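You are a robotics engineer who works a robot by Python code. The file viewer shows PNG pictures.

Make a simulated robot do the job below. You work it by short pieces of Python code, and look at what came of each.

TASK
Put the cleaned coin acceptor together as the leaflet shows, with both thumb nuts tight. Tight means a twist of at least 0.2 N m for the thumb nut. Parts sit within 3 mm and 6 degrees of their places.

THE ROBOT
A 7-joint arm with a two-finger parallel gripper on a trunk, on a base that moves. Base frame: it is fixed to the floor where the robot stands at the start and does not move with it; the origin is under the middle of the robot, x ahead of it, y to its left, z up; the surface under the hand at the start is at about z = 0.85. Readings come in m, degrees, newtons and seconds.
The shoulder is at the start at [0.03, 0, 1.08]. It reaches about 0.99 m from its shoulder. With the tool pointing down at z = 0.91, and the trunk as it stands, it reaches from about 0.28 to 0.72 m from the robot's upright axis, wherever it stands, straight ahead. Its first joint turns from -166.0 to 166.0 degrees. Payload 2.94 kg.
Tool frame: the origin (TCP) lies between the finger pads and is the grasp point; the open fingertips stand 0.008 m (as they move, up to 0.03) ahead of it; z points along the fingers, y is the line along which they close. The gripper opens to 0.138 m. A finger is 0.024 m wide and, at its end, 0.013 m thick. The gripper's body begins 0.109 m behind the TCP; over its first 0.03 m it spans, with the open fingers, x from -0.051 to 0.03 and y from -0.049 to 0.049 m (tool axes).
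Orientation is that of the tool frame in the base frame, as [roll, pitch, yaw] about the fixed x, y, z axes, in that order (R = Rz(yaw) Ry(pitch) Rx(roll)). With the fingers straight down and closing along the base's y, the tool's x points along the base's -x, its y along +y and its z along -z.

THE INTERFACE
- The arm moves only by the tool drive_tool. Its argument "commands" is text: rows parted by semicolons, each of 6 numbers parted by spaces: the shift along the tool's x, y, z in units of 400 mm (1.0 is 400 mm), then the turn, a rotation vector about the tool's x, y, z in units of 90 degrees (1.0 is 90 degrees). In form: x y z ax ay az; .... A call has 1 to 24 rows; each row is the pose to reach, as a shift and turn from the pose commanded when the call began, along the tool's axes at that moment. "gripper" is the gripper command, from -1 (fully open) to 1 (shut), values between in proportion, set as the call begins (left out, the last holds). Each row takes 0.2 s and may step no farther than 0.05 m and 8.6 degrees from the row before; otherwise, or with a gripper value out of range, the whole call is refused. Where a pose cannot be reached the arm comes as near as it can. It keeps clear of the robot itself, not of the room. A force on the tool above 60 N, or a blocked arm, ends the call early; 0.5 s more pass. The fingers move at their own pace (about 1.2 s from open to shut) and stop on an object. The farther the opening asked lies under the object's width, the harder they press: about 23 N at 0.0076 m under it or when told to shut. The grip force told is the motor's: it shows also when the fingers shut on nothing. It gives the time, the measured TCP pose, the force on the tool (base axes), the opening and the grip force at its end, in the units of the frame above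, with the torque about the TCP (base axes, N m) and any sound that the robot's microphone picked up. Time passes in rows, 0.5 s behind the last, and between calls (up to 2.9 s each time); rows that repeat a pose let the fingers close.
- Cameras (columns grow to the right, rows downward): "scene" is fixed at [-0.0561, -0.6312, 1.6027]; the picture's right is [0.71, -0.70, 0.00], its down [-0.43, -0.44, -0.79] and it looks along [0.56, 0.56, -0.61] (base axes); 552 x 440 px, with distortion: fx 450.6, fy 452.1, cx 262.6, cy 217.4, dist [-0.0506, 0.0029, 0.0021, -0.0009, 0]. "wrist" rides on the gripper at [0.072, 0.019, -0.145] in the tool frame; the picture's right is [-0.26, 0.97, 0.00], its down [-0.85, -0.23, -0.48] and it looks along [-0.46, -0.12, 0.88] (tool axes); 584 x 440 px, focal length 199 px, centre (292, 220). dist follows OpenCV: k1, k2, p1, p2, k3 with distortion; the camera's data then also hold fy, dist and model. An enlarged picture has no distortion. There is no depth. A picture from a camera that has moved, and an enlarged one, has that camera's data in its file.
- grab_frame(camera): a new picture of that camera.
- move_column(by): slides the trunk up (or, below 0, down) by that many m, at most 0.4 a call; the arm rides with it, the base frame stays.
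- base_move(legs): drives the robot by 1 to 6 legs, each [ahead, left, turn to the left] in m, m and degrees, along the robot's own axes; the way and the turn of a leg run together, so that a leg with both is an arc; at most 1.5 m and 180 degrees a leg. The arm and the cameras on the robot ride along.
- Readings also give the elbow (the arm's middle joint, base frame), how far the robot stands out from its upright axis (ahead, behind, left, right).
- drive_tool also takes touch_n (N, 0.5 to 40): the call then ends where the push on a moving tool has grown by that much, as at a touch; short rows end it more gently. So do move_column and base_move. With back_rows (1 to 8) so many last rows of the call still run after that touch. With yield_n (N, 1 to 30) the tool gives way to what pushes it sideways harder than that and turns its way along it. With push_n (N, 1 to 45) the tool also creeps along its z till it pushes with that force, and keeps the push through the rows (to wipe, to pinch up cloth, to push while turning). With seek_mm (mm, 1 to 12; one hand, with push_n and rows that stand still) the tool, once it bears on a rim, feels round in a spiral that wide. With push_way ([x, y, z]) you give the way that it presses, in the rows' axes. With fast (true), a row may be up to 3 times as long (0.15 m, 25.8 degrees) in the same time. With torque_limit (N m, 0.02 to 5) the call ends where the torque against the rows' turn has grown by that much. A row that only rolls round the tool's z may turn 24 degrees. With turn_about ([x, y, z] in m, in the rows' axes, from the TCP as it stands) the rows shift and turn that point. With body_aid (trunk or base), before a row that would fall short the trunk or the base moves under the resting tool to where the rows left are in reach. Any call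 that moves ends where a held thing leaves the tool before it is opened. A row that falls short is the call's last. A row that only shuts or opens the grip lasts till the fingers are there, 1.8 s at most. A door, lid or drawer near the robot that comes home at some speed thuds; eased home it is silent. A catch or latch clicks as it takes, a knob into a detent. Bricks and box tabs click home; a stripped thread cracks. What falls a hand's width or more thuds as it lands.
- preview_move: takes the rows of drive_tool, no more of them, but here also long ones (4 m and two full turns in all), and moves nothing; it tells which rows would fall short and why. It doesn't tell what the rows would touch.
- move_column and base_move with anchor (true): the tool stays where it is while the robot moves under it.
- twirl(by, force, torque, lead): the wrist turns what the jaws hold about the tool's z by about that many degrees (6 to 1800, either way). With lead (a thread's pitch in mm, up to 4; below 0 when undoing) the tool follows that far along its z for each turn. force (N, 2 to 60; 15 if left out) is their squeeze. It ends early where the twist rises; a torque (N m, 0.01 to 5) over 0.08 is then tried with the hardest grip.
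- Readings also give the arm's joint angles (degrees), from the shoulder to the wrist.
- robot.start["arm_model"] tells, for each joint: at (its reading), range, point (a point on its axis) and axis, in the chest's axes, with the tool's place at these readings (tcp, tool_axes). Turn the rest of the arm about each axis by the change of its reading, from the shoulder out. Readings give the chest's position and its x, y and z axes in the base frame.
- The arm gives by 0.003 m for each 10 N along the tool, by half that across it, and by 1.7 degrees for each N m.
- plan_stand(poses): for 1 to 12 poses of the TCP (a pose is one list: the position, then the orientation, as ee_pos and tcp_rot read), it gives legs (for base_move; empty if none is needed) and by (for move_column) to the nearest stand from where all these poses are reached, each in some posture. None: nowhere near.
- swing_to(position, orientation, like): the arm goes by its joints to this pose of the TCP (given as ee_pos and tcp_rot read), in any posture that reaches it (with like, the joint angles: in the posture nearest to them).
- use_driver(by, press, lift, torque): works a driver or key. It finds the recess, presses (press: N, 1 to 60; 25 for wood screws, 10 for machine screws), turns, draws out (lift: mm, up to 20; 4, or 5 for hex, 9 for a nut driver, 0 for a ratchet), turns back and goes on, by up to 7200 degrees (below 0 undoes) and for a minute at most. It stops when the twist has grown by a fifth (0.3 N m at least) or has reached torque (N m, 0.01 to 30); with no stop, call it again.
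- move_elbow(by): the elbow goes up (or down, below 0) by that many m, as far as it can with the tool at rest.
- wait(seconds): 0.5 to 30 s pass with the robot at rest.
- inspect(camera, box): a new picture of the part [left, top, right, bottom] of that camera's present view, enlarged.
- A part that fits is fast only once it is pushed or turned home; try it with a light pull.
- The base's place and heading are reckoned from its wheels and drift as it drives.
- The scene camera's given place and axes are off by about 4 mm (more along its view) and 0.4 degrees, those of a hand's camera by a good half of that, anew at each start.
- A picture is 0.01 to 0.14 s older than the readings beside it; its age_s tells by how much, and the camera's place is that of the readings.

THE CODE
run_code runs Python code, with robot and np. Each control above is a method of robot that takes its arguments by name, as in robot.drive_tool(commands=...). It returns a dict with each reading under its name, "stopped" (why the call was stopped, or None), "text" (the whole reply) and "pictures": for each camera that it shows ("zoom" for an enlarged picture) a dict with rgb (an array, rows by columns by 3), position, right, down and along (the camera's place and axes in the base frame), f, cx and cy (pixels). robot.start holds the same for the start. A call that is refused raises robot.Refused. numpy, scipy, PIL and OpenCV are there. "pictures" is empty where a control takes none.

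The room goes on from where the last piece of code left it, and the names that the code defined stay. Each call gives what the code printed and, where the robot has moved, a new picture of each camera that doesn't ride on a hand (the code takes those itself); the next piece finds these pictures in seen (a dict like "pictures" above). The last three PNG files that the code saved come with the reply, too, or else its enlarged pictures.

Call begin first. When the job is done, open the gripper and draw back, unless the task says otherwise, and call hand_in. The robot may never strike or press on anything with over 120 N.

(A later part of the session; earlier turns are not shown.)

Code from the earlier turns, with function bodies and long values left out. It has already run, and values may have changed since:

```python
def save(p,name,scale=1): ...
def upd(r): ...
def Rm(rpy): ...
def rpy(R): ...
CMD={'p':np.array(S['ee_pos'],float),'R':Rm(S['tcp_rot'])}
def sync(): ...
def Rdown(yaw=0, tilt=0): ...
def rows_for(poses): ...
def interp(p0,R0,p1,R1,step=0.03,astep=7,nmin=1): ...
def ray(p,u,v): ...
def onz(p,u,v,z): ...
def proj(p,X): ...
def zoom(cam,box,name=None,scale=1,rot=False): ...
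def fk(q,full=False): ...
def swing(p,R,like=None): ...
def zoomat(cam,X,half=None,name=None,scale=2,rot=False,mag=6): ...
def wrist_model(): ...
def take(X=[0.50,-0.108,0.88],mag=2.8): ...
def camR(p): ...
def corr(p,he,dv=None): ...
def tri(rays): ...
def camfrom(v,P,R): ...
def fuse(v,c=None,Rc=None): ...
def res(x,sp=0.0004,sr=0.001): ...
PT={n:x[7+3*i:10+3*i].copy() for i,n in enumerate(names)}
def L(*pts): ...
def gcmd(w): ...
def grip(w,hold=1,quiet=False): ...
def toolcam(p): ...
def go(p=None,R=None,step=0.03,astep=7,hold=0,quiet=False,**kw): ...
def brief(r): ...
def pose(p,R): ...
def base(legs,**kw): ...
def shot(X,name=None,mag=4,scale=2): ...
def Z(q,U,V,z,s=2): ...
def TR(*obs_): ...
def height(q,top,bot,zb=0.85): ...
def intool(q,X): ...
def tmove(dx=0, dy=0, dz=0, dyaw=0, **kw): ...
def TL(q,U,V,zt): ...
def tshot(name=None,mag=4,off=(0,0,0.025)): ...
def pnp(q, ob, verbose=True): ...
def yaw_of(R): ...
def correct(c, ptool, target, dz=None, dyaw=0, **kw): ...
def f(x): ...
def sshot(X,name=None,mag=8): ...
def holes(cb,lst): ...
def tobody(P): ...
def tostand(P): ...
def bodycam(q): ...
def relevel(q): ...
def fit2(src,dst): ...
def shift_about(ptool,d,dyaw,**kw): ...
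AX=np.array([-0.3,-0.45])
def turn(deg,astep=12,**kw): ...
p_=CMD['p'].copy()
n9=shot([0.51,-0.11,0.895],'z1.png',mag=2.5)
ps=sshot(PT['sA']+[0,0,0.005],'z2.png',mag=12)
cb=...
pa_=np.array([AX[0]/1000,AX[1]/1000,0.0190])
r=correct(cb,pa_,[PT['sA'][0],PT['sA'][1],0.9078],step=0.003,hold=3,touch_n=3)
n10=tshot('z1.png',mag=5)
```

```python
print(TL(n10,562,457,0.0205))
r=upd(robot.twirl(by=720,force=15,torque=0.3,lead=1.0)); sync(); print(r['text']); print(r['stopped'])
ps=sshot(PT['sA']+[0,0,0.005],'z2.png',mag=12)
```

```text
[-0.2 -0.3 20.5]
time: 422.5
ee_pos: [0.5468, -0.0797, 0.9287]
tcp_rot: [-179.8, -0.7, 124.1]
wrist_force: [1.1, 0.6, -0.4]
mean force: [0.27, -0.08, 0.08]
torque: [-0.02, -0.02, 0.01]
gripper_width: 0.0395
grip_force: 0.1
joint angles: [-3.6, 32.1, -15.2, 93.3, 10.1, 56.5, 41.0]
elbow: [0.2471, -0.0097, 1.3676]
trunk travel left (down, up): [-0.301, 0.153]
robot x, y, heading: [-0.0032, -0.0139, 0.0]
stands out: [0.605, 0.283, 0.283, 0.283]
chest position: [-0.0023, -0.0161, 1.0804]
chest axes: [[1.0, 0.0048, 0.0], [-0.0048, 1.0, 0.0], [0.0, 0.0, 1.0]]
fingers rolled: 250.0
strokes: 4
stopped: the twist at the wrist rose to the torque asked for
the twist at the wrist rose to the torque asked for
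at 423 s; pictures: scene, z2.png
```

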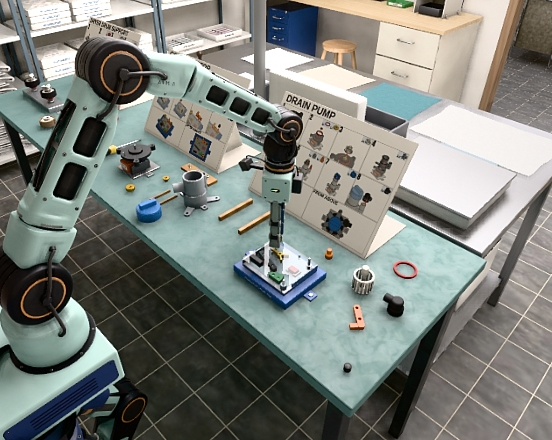

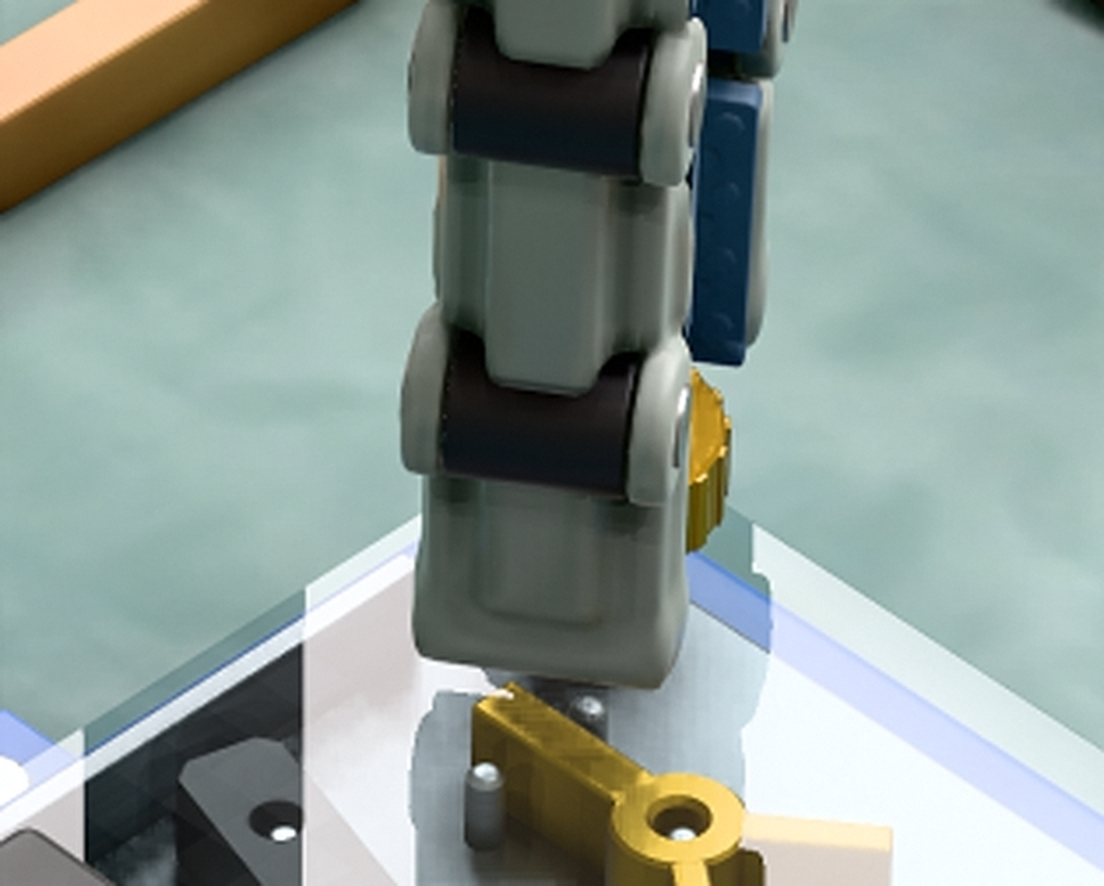

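```python
go(CMD['p']+[0,0,0.03],step=0.005,quiet=True)
go([0.52,-0.05,1.03],Rdown(0),quiet=True)
pa=sshot(PT['sA']+[0,0,0.005],'z3.png',mag=12)
go([0.44,0.15,1.05],Rdown(15),quiet=True)
c=tostand([0.432,0.428,0.864])
go([c[0],c[1],1.03],Rdown(30),step=0.02,quiet=True)
r=go([c[0],c[1],0.96],step=0.015,hold=3); print(r['joint angles'])
m1=shot(c,'z1.png',mag=3)
pn=sshot([0.432,0.428,0.86],'z2.png',mag=16)
```

```text
t 433.0 pos [0.4373, 0.4144, 0.9588] rot [-179.9, 0.1, -149.7] F [0.1, -0.3, -0.4] T [0.01, 0.0, 0.02] w 0.0395 gf 0.1 cmd [440.4 416.  960. ] {}
[-38.7, 40.6, 12.8, 72.5, -9.2, 67.9, 22.0]
at 433 s; pictures: scene, z3.png, z1.png, z2.png
```

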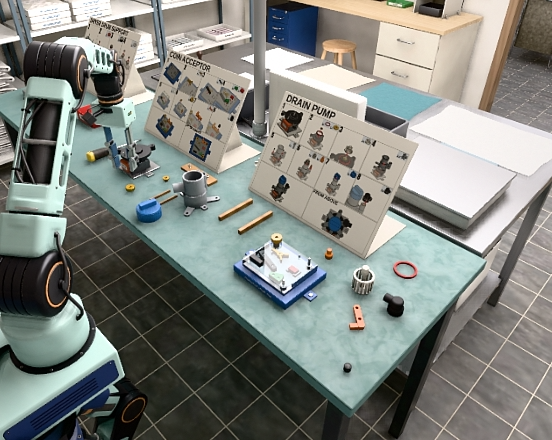

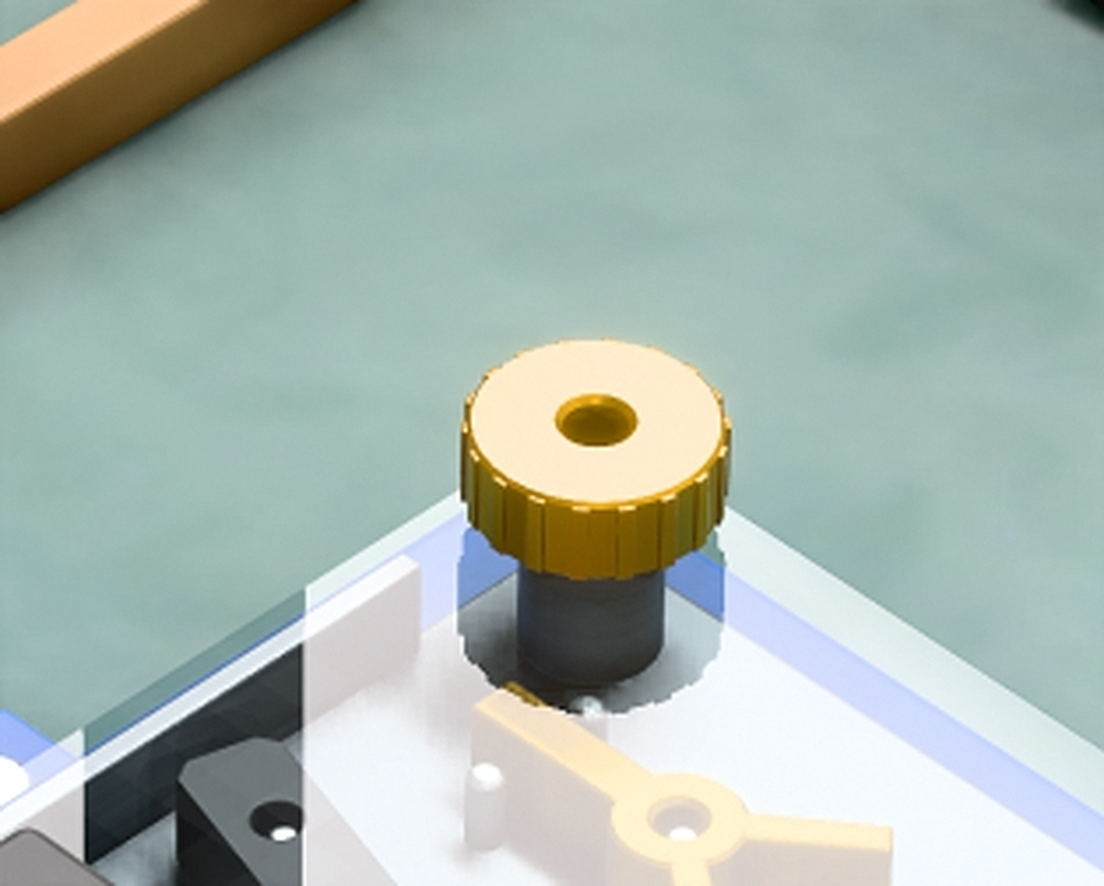

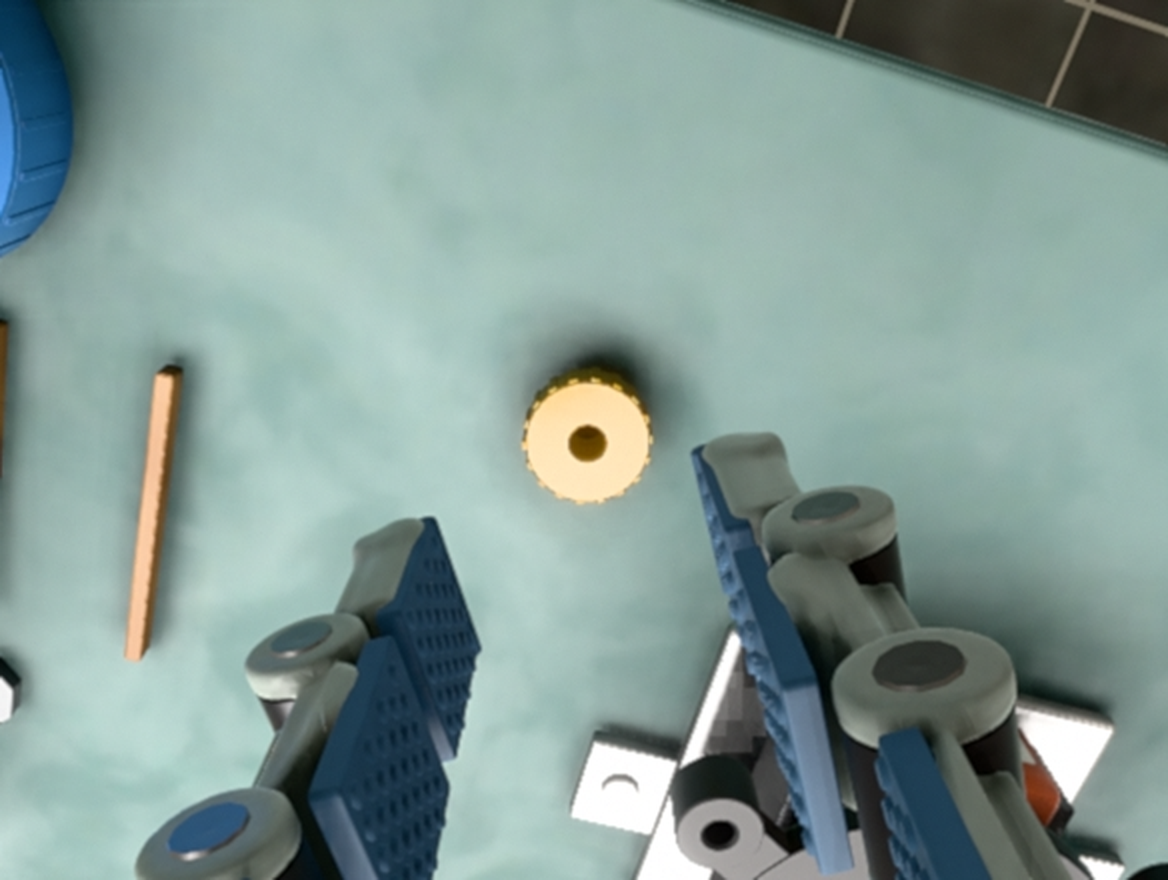

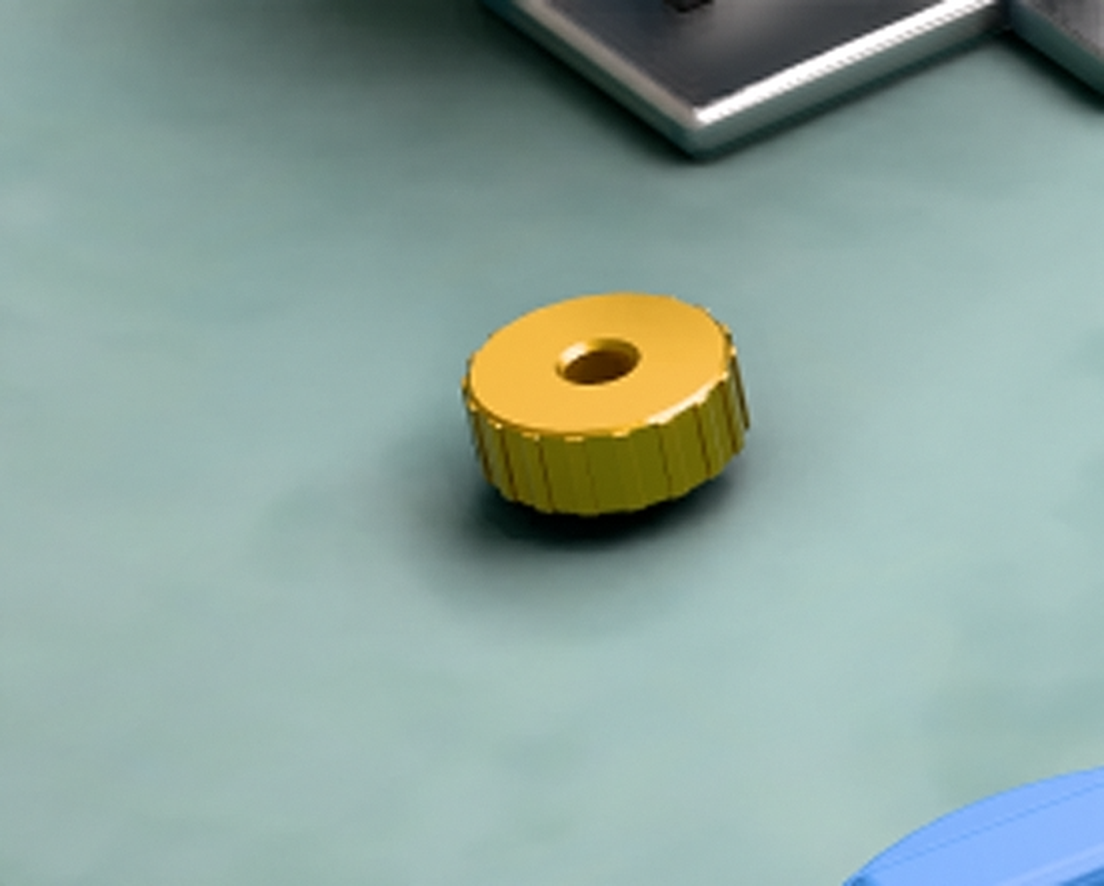

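```python
m=TL(m1,588,443,m1['P'][2]-0.864); print(m,'dia',np.linalg.norm(Z(m1,522,446,0.864)-Z(m1,653,438,0.864)),'ear in tool',TL(m1,718,833,m1['P'][2]-0.92))
tmove((m[0]-AX[0])/1000,(m[1]-AX[1])/1000,0,quiet=True)
r=go([CMD['p'][0],CMD['p'][1],0.905],step=0.005,hold=3,touch_n=4)
m2=tshot('z1.png',mag=5,off=(0,0,0.035))
```

```text
[-4.4  0.1 95.2] dia 0.02714689329271513 ear in tool [-66.8   8.5  39.2]
t 436.6 pos [0.4399, 0.4187, 0.9042] rot [-179.8, 0.0, -149.8] F [-0.5, -0.3, -0.2] T [0.02, -0.03, -0.03] w 0.0395 gf 0.0 cmd [443.7 418.6 905. ] {}
at 437 s; pictures: scene, z1.png
```

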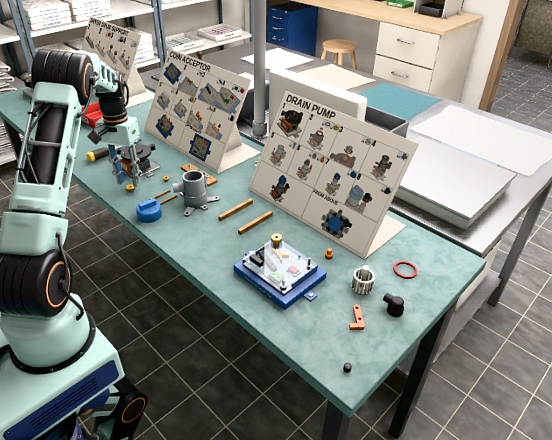

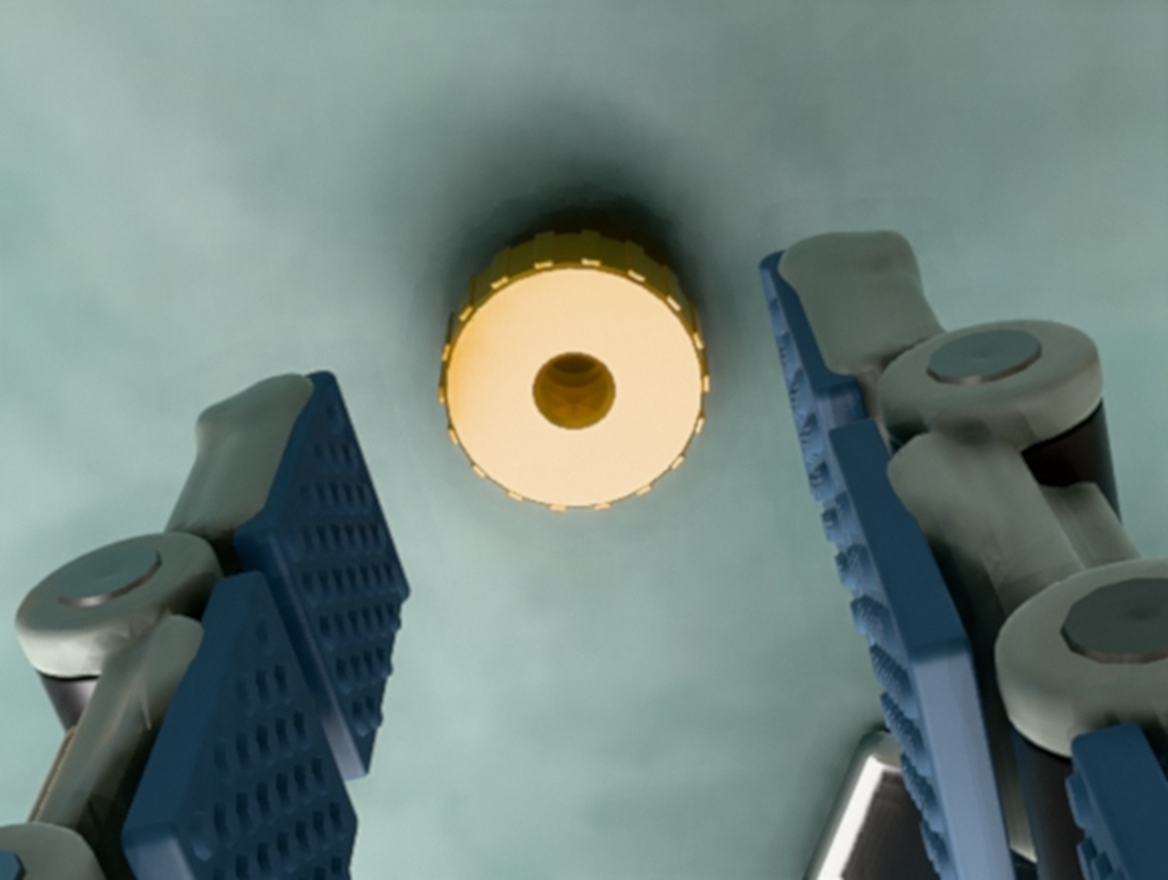

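```python
def nutpos(q,a,b,h,D=0.02673):
    tcam=toolcam(q); z=0.03
    for _ in range(5):
        d=np.linalg.norm(onz(tcam,a[0]/2,a[1]/2,z)-onz(tcam,b[0]/2,b[1]/2,z)); z=(z-tcam['position'][2])*D/d+tcam['position'][2]
    return TL(q,*h,z)
m=nutpos(m2,(439,395),(709,383),(574,390)); print(m,m2['P'])
m=TL(m2,574,390,m2['P'][2]-0.864); print(m)
tmove((m[0]-AX[0])/1000,(m[1]-AX[1])/1000,0,quiet=True)
r=go([CMD['p'][0],CMD['p'][1],0.8838],step=0.003,hold=3,touch_n=3)
m3=tshot('z1.png',mag=5); print(m3['P'])
```

```text
[-0.6 -0.8 40. ] [0.44141703 0.41824156 0.90432757]
[-0.7 -0.8 40.3]
t 439.5 pos [0.4414, 0.4172, 0.8822] rot [-179.9, 0.1, -149.8] F [-0.1, 0.6, 0.5] T [0.0, -0.04, -0.02] w 0.0395 gf 0.0 cmd [444.2 418.4 883.8] {}
[0.44220046 0.41762146 0.88296007]
at 440 s; pictures: scene, z1.png
```

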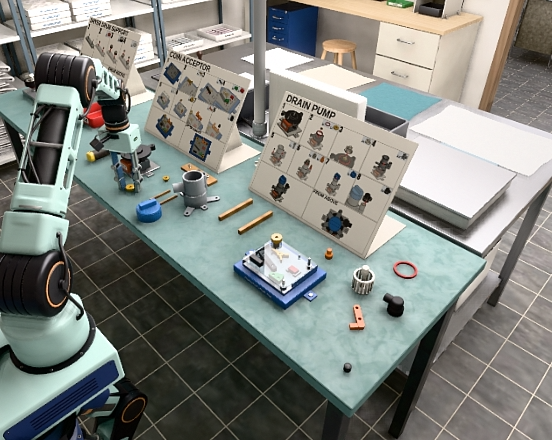

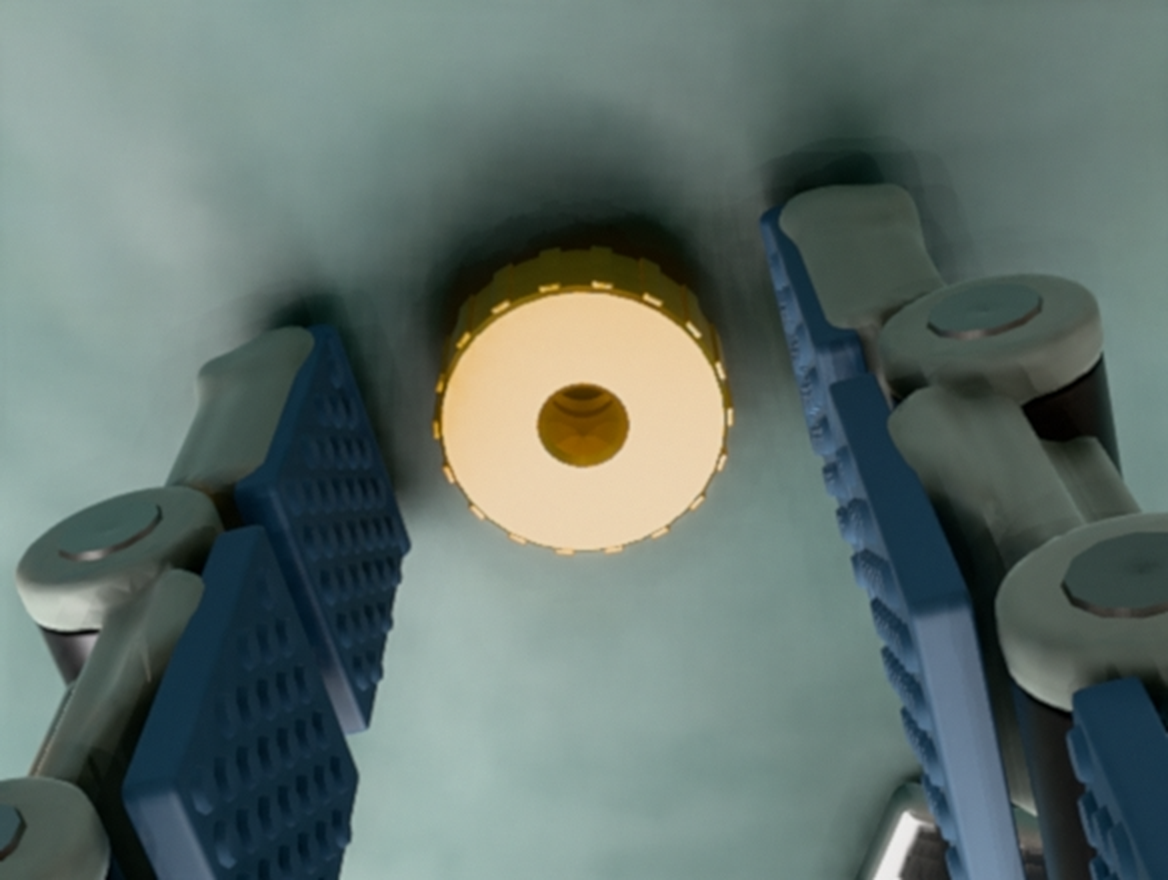

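```python
print(nutpos(m3,(433,431),(733,416),(583,425)),TL(m3,583,425,0.019))
r=grip(0.018,hold=2)
go(CMD['p']+[0,0,0.04],step=0.008,quiet=True)
m4=tshot('z1.png',mag=5)
go([0.43,0.40,1.04],step=0.02,quiet=True)
go([0.43,0.1,1.04],Rdown(10),step=0.025,quiet=True)
tB=tostand(PT['sB'])+[0.001,0,0]
go([tB[0],tB[1],1.0],Rdown(-60),step=0.025,quiet=True)
r=go([tB[0],tB[1],0.95],step=0.008,hold=3); print(r['joint angles'])
m5=shot([0.48,-0.15,0.895],'z2.png',mag=2.3)
```

```text
[ 0.2  0.1 18.3] [-0.1  0.  19. ]
t 440.5 pos [0.4415, 0.4172, 0.8822] rot [-179.9, 0.1, -149.8] F [0.1, -0.3, 0.3] T [-0.03, 0.01, 0.0] w 0.0249 gf 19.8 cmd [444.2 418.4 883.8] {}
t 451.6 pos [0.4565, -0.1865, 0.9494] rot [179.8, 0.2, 120.3] F [-0.6, 0.3, 0.0] T [0.0, -0.01, 0.01] w 0.0249 gf 19.8 cmd [ 457.8 -186.4  950. ] {}
[7.6, 21.7, -17.3, 106.1, 7.9, 53.2, 31.4]
at 452 s; pictures: scene, z1.png, z2.png
```

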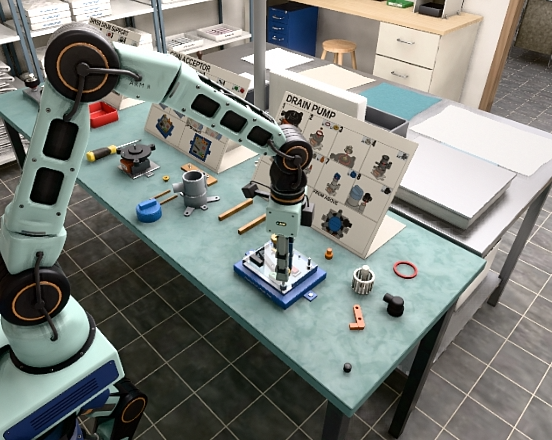

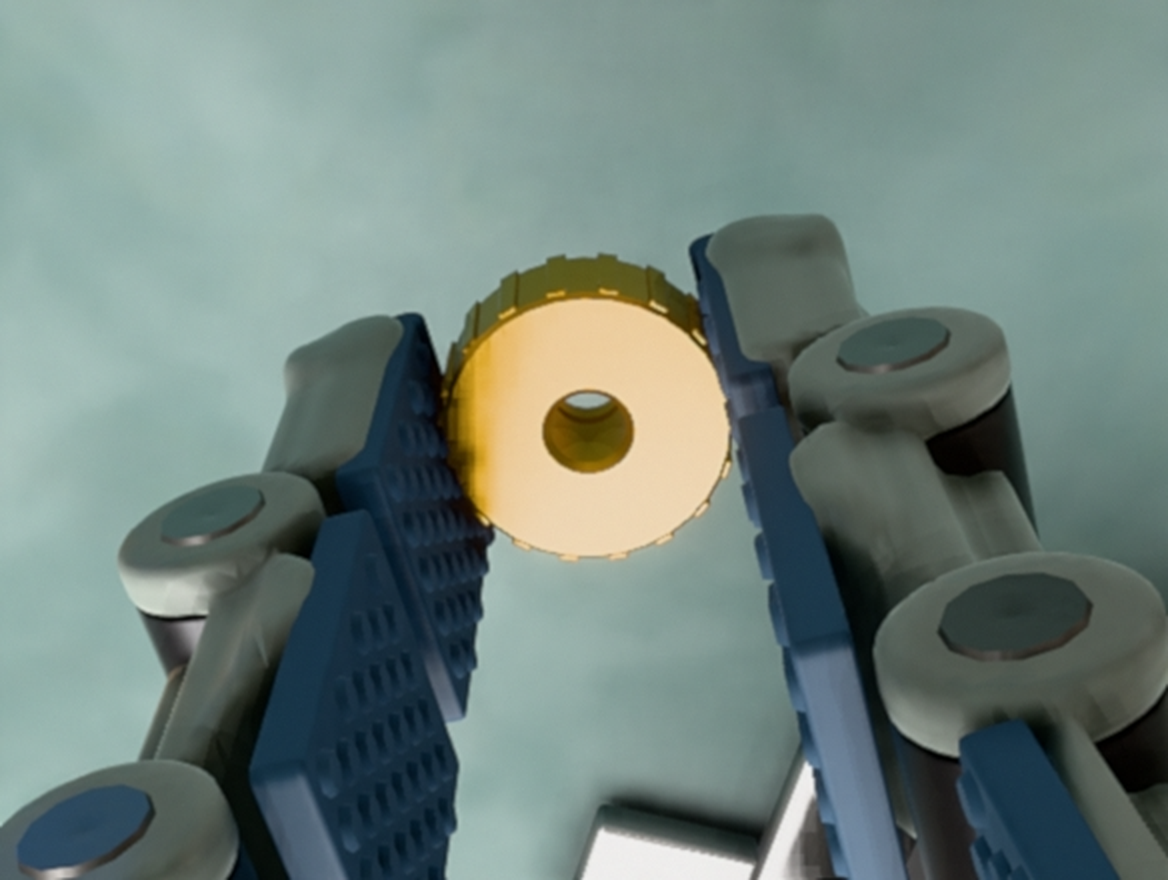

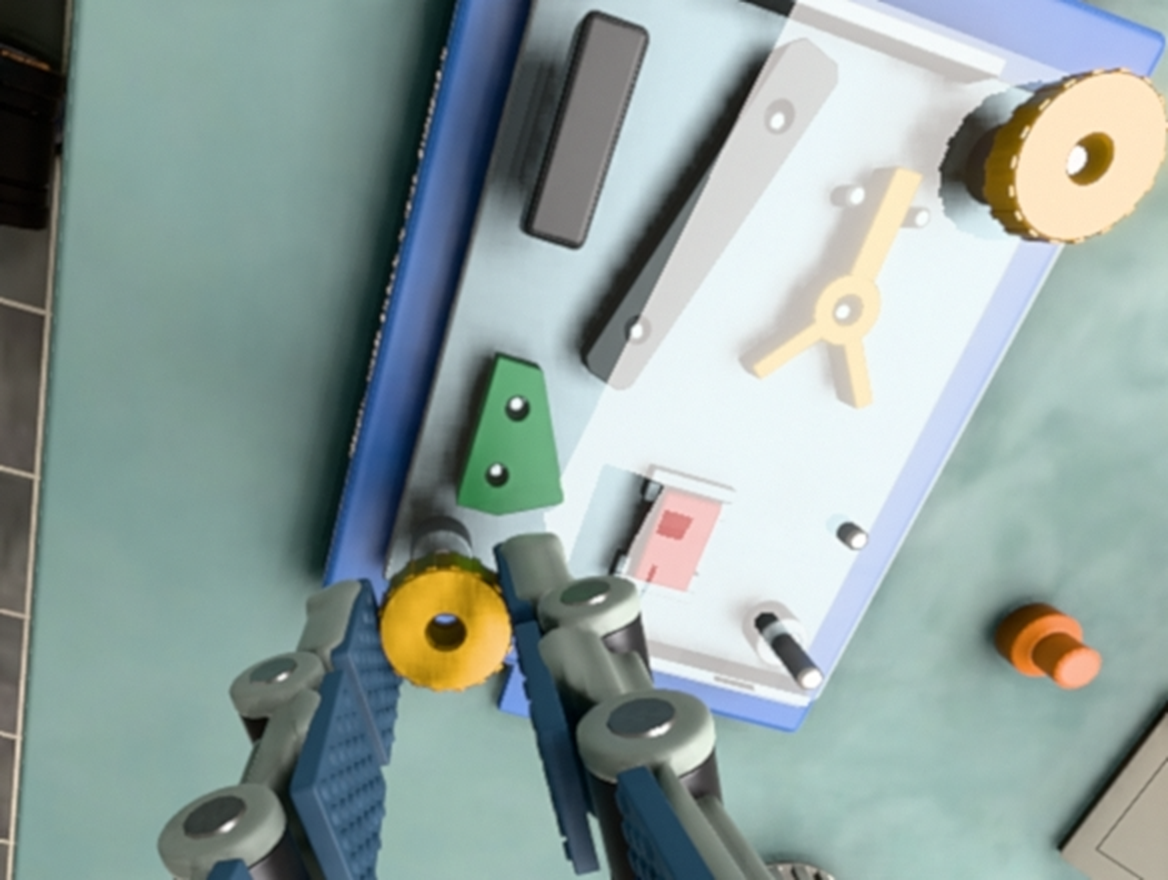

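```python
NT=TL(m4,588,431,0.0187); print(NT,TL(m5,446,631,0.0187))
pn_=np.array([NT[0]/1000,NT[1]/1000,0.0327])
cb=pnp(m5,dict(g1=(517,404),g2=(497,470),r2=(637,330),r1=(777,120),piv=(842,311),st2=(856,196),st1=(922,217),post=(811,679),cpin=(857,539),sA=(1076,160)))
holes(cb,[(pn_,'sB')])
r=correct(cb,pn_,PT['sB']+[0,0,0.0025],step=0.003,hold=3)
m6=shot([0.48,-0.15,0.895],'z1.png',mag=2.3)
ps=sshot(PT['sB']+[0,0,0.005],'z2.png',mag=12)
```

```text
[ 0.1 -0.4 18.7] [ 0.4 -0.3 18.7]
pnp shift mm/mrad [-4.32 12.41  0.08 -0.98 -0.28  9.56] px rms 1.13 worst cpin 2.6
sB [ 0.52 -0.04 14.58]
yaw -59.29865678271248
shift [ -0.52   0.04 -12.08]
t 453.3 pos [0.4563, -0.1871, 0.9376] rot [179.9, 0.2, 120.3] F [-0.8, 0.4, -1.1] T [0.0, 0.01, -0.01] w 0.0249 gf 19.8 cmd [ 457.3 -186.3  937.9] {}
at 453 s; pictures: scene, z1.png, z2.png
```

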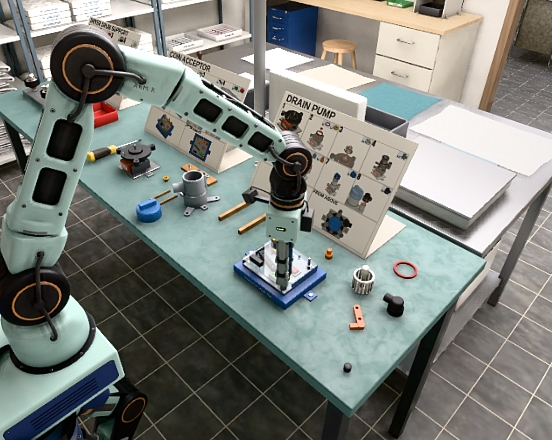

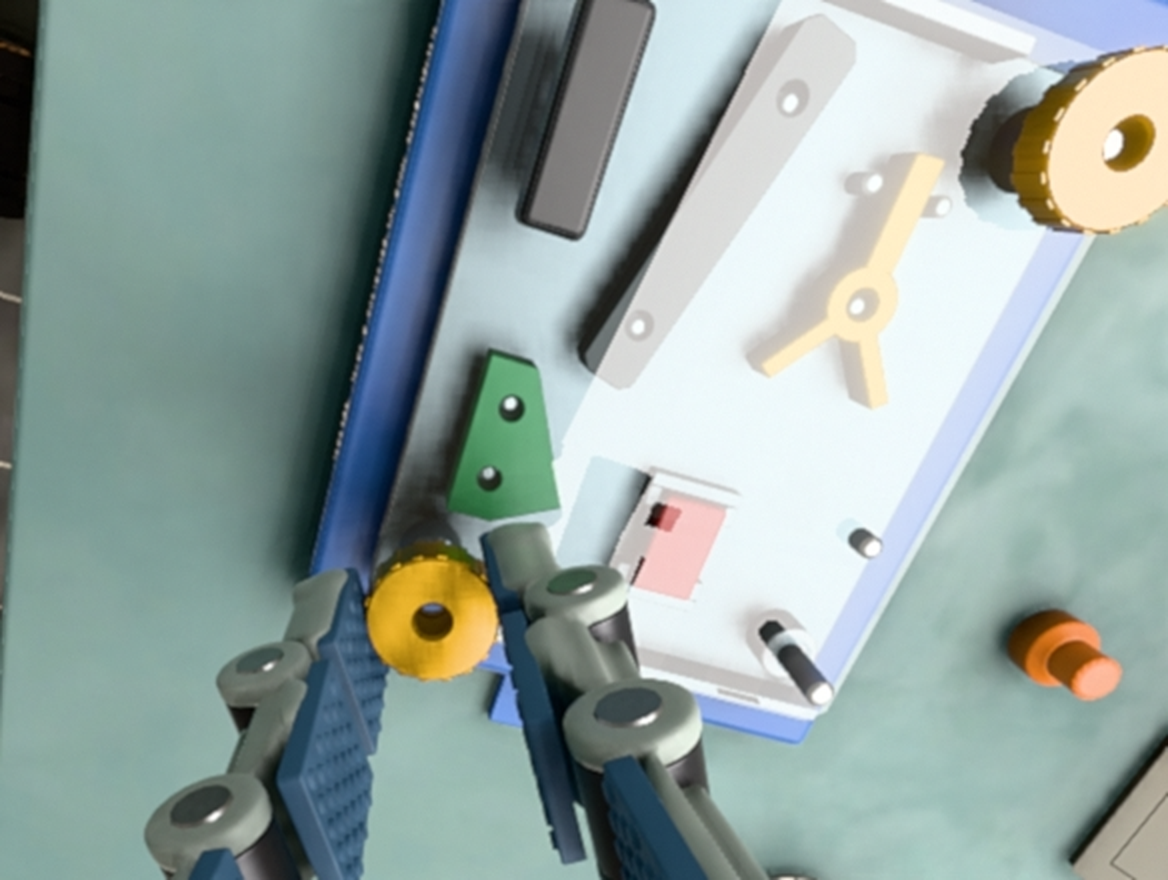

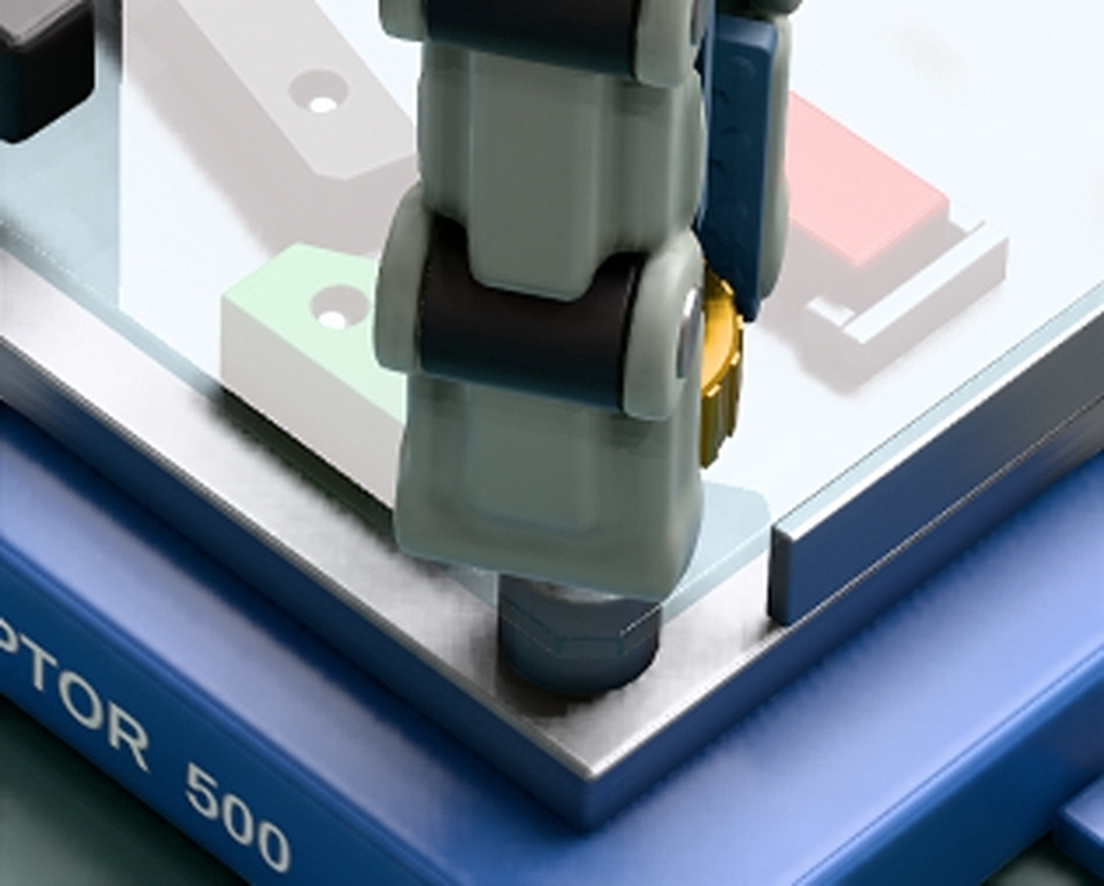

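```python
cb=pnp(m6,dict(g1=(511,404),g2=(488,473),r2=(638,327),r1=(790,102),piv=(857,305),st2=(874,183),st1=(942,206),post=(821,694),cpin=(871,547),sA=(1113,146)))
holes(cb,[(pn_,'sB')])
err=(cb['P']+cb['Rt']@pn_-PT['sB'])[:2]
z0=CMD['p'][2]
if np.linalg.norm(err)<0.0012:
    go(CMD['p']+[-err[0],-err[1],0],hold=2,quiet=True)
    r=go(CMD['p']+[0,0,-0.010],step=0.0005,touch_n=3); print('went down',z0-CMD['p'][2])
    m7=shot([0.48,-0.15,0.895],'z1.png',mag=2.3)
```

```text
pnp shift mm/mrad [-4.08 12.46 -0.69 -1.63 -0.31  9.63] px rms 1.31 worst sA 3.2
sB [ 0.21 -0.41  2.1 ]
yaw -59.252703474170595
STOPPED: stopped in row 18: the force on the tool changed by as much as was asked; the commanded pose now lies on the row's line, as far along as the tool got
t 458.1 pos [0.4559, -0.1871, 0.9294] rot [180.0, 0.2, 120.4] F [-0.5, 0.7, -0.3] T [0.0, 0.01, 0.04] w 0.0246 gf 18.9 cmd [ 457.1 -185.9  929.4] {}
went down 0.008524759710639263
at 458 s; pictures: scene, z1.png
```

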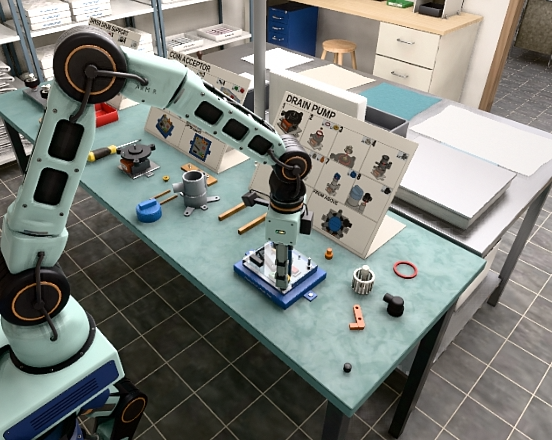

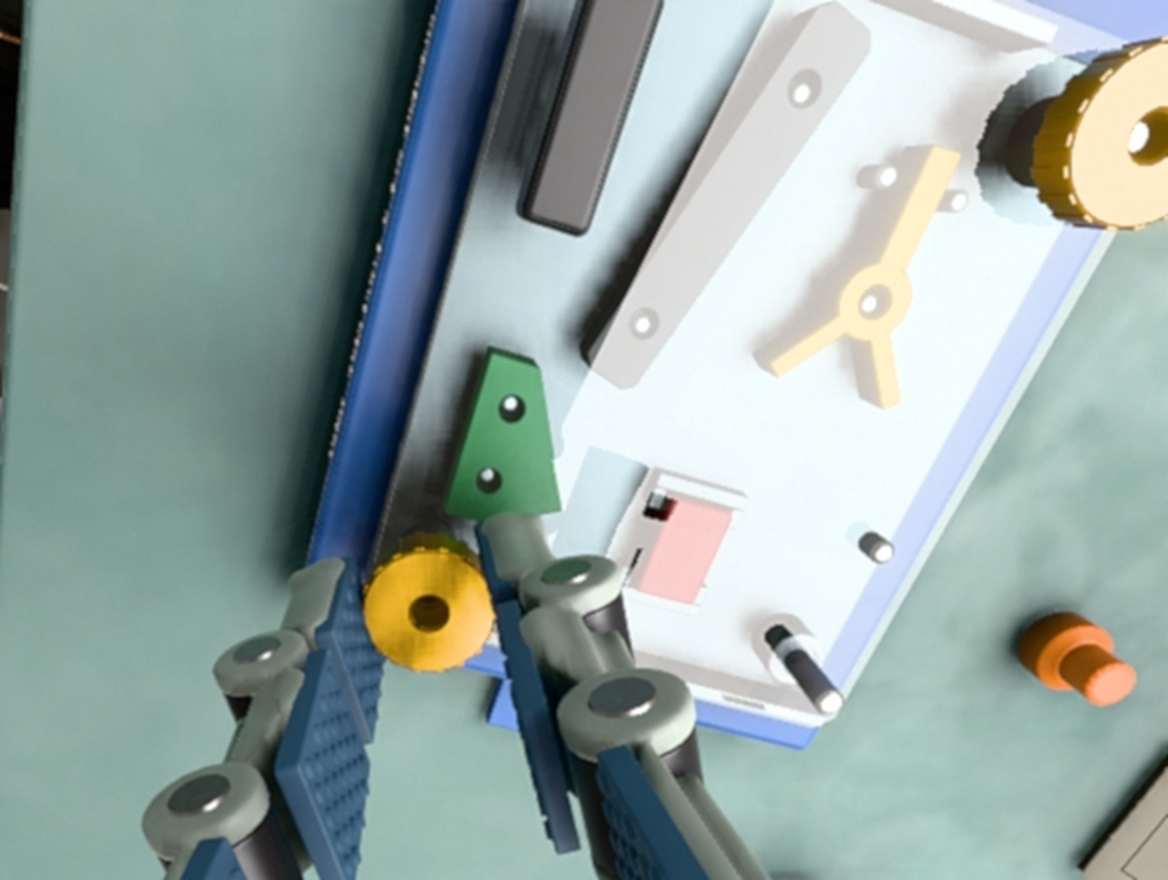

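```python
r=turn(96,push_n=3,torque_limit=0.15)
ps=sshot(PT['sB']+[0,0,0.005],'z1.png',mag=12)
if not r['stopped']:
    r=upd(robot.twirl(by=900,force=15,torque=0.3,lead=1.0)); sync(); print(r['text'])
    ps=sshot(PT['sB']+[0,0,0.005],'z2.png',mag=12)
```

```text
t 460.3 pos [0.4568, -0.1858, 0.9306] rot [179.7, -0.2, 23.8] F [1.4, -1.0, 2.7] T [-0.15, -0.09, 0.03] w 0.0244 gf 17.8 cmd [ 457.1 -185.9  930.6] {}
time: 512.9
ee_pos: [0.4566, -0.1852, 0.928]
tcp_rot: [179.8, -0.8, 23.4]
wrist_force: [-0.3, 0.4, -0.8]
mean force: [-0.11, 0.1, 0.04]
torque: [0.02, -0.01, -0.02]
gripper_width: 0.0376
grip_force: 0.1
joint angles: [-12.4, 28.6, -43.6, 107.9, 25.2, 52.8, 113.7]
elbow: [0.2247, 0.002, 1.3865]
trunk travel left (down, up): [-0.3, 0.153]
robot x, y, heading: [-0.0032, -0.0139, 0.0]
stands out: [0.551, 0.283, 0.283, 0.283]
chest position: [-0.0023, -0.0161, 1.0804]
chest axes: [[1.0, 0.0048, 0.0], [-0.0048, 1.0, 0.0], [0.0, 0.0, 1.0]]
fingers rolled: 900.0
strokes: 6
at 513 s; pictures: scene, z1.png, z2.png
```

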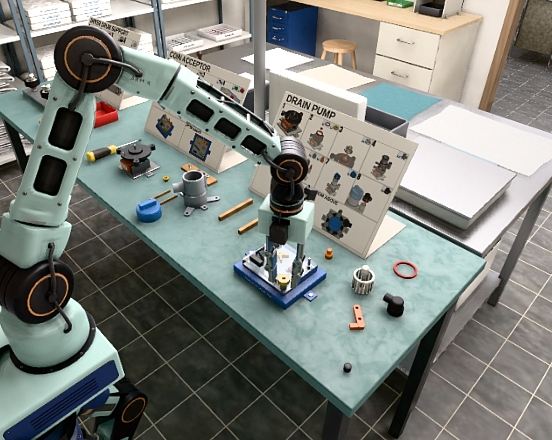

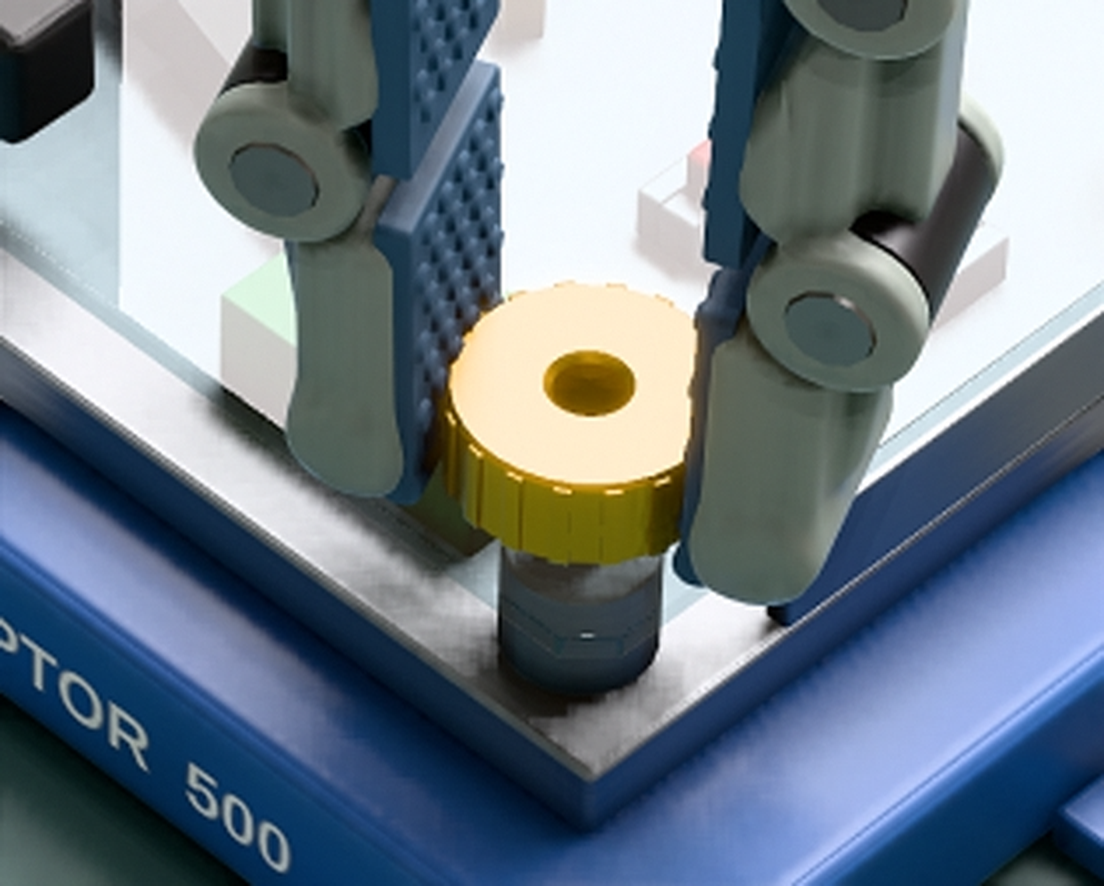

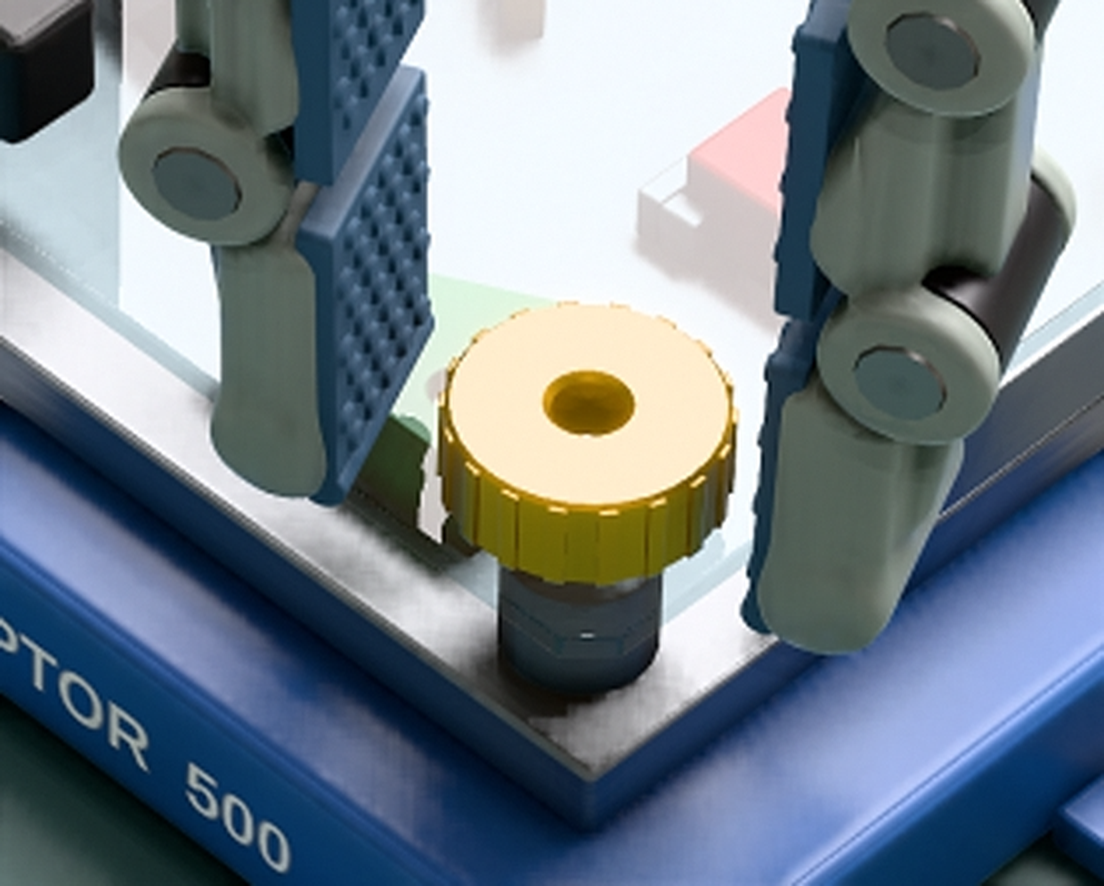

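```python
r=upd(robot.wait(seconds=0.5)); brief(r); print(r['joint angles'])
m8=tshot('z1.png',mag=5)
ps=sshot(PT['sB']+[0,0,0.005],'z2.png',mag=12)
```

```text
t 513.4 pos [0.4566, -0.1852, 0.928] rot [179.8, -0.8, 23.4] F [-0.3, -0.4, -0.5] T [-0.02, 0.01, -0.03] w 0.0376 gf 0.0 cmd [ 456.6 -185.2  928. ] {}
[-12.4, 28.6, -43.6, 107.9, 25.2, 52.8, 113.7]
at 513 s; pictures: scene, z1.png, z2.png
```

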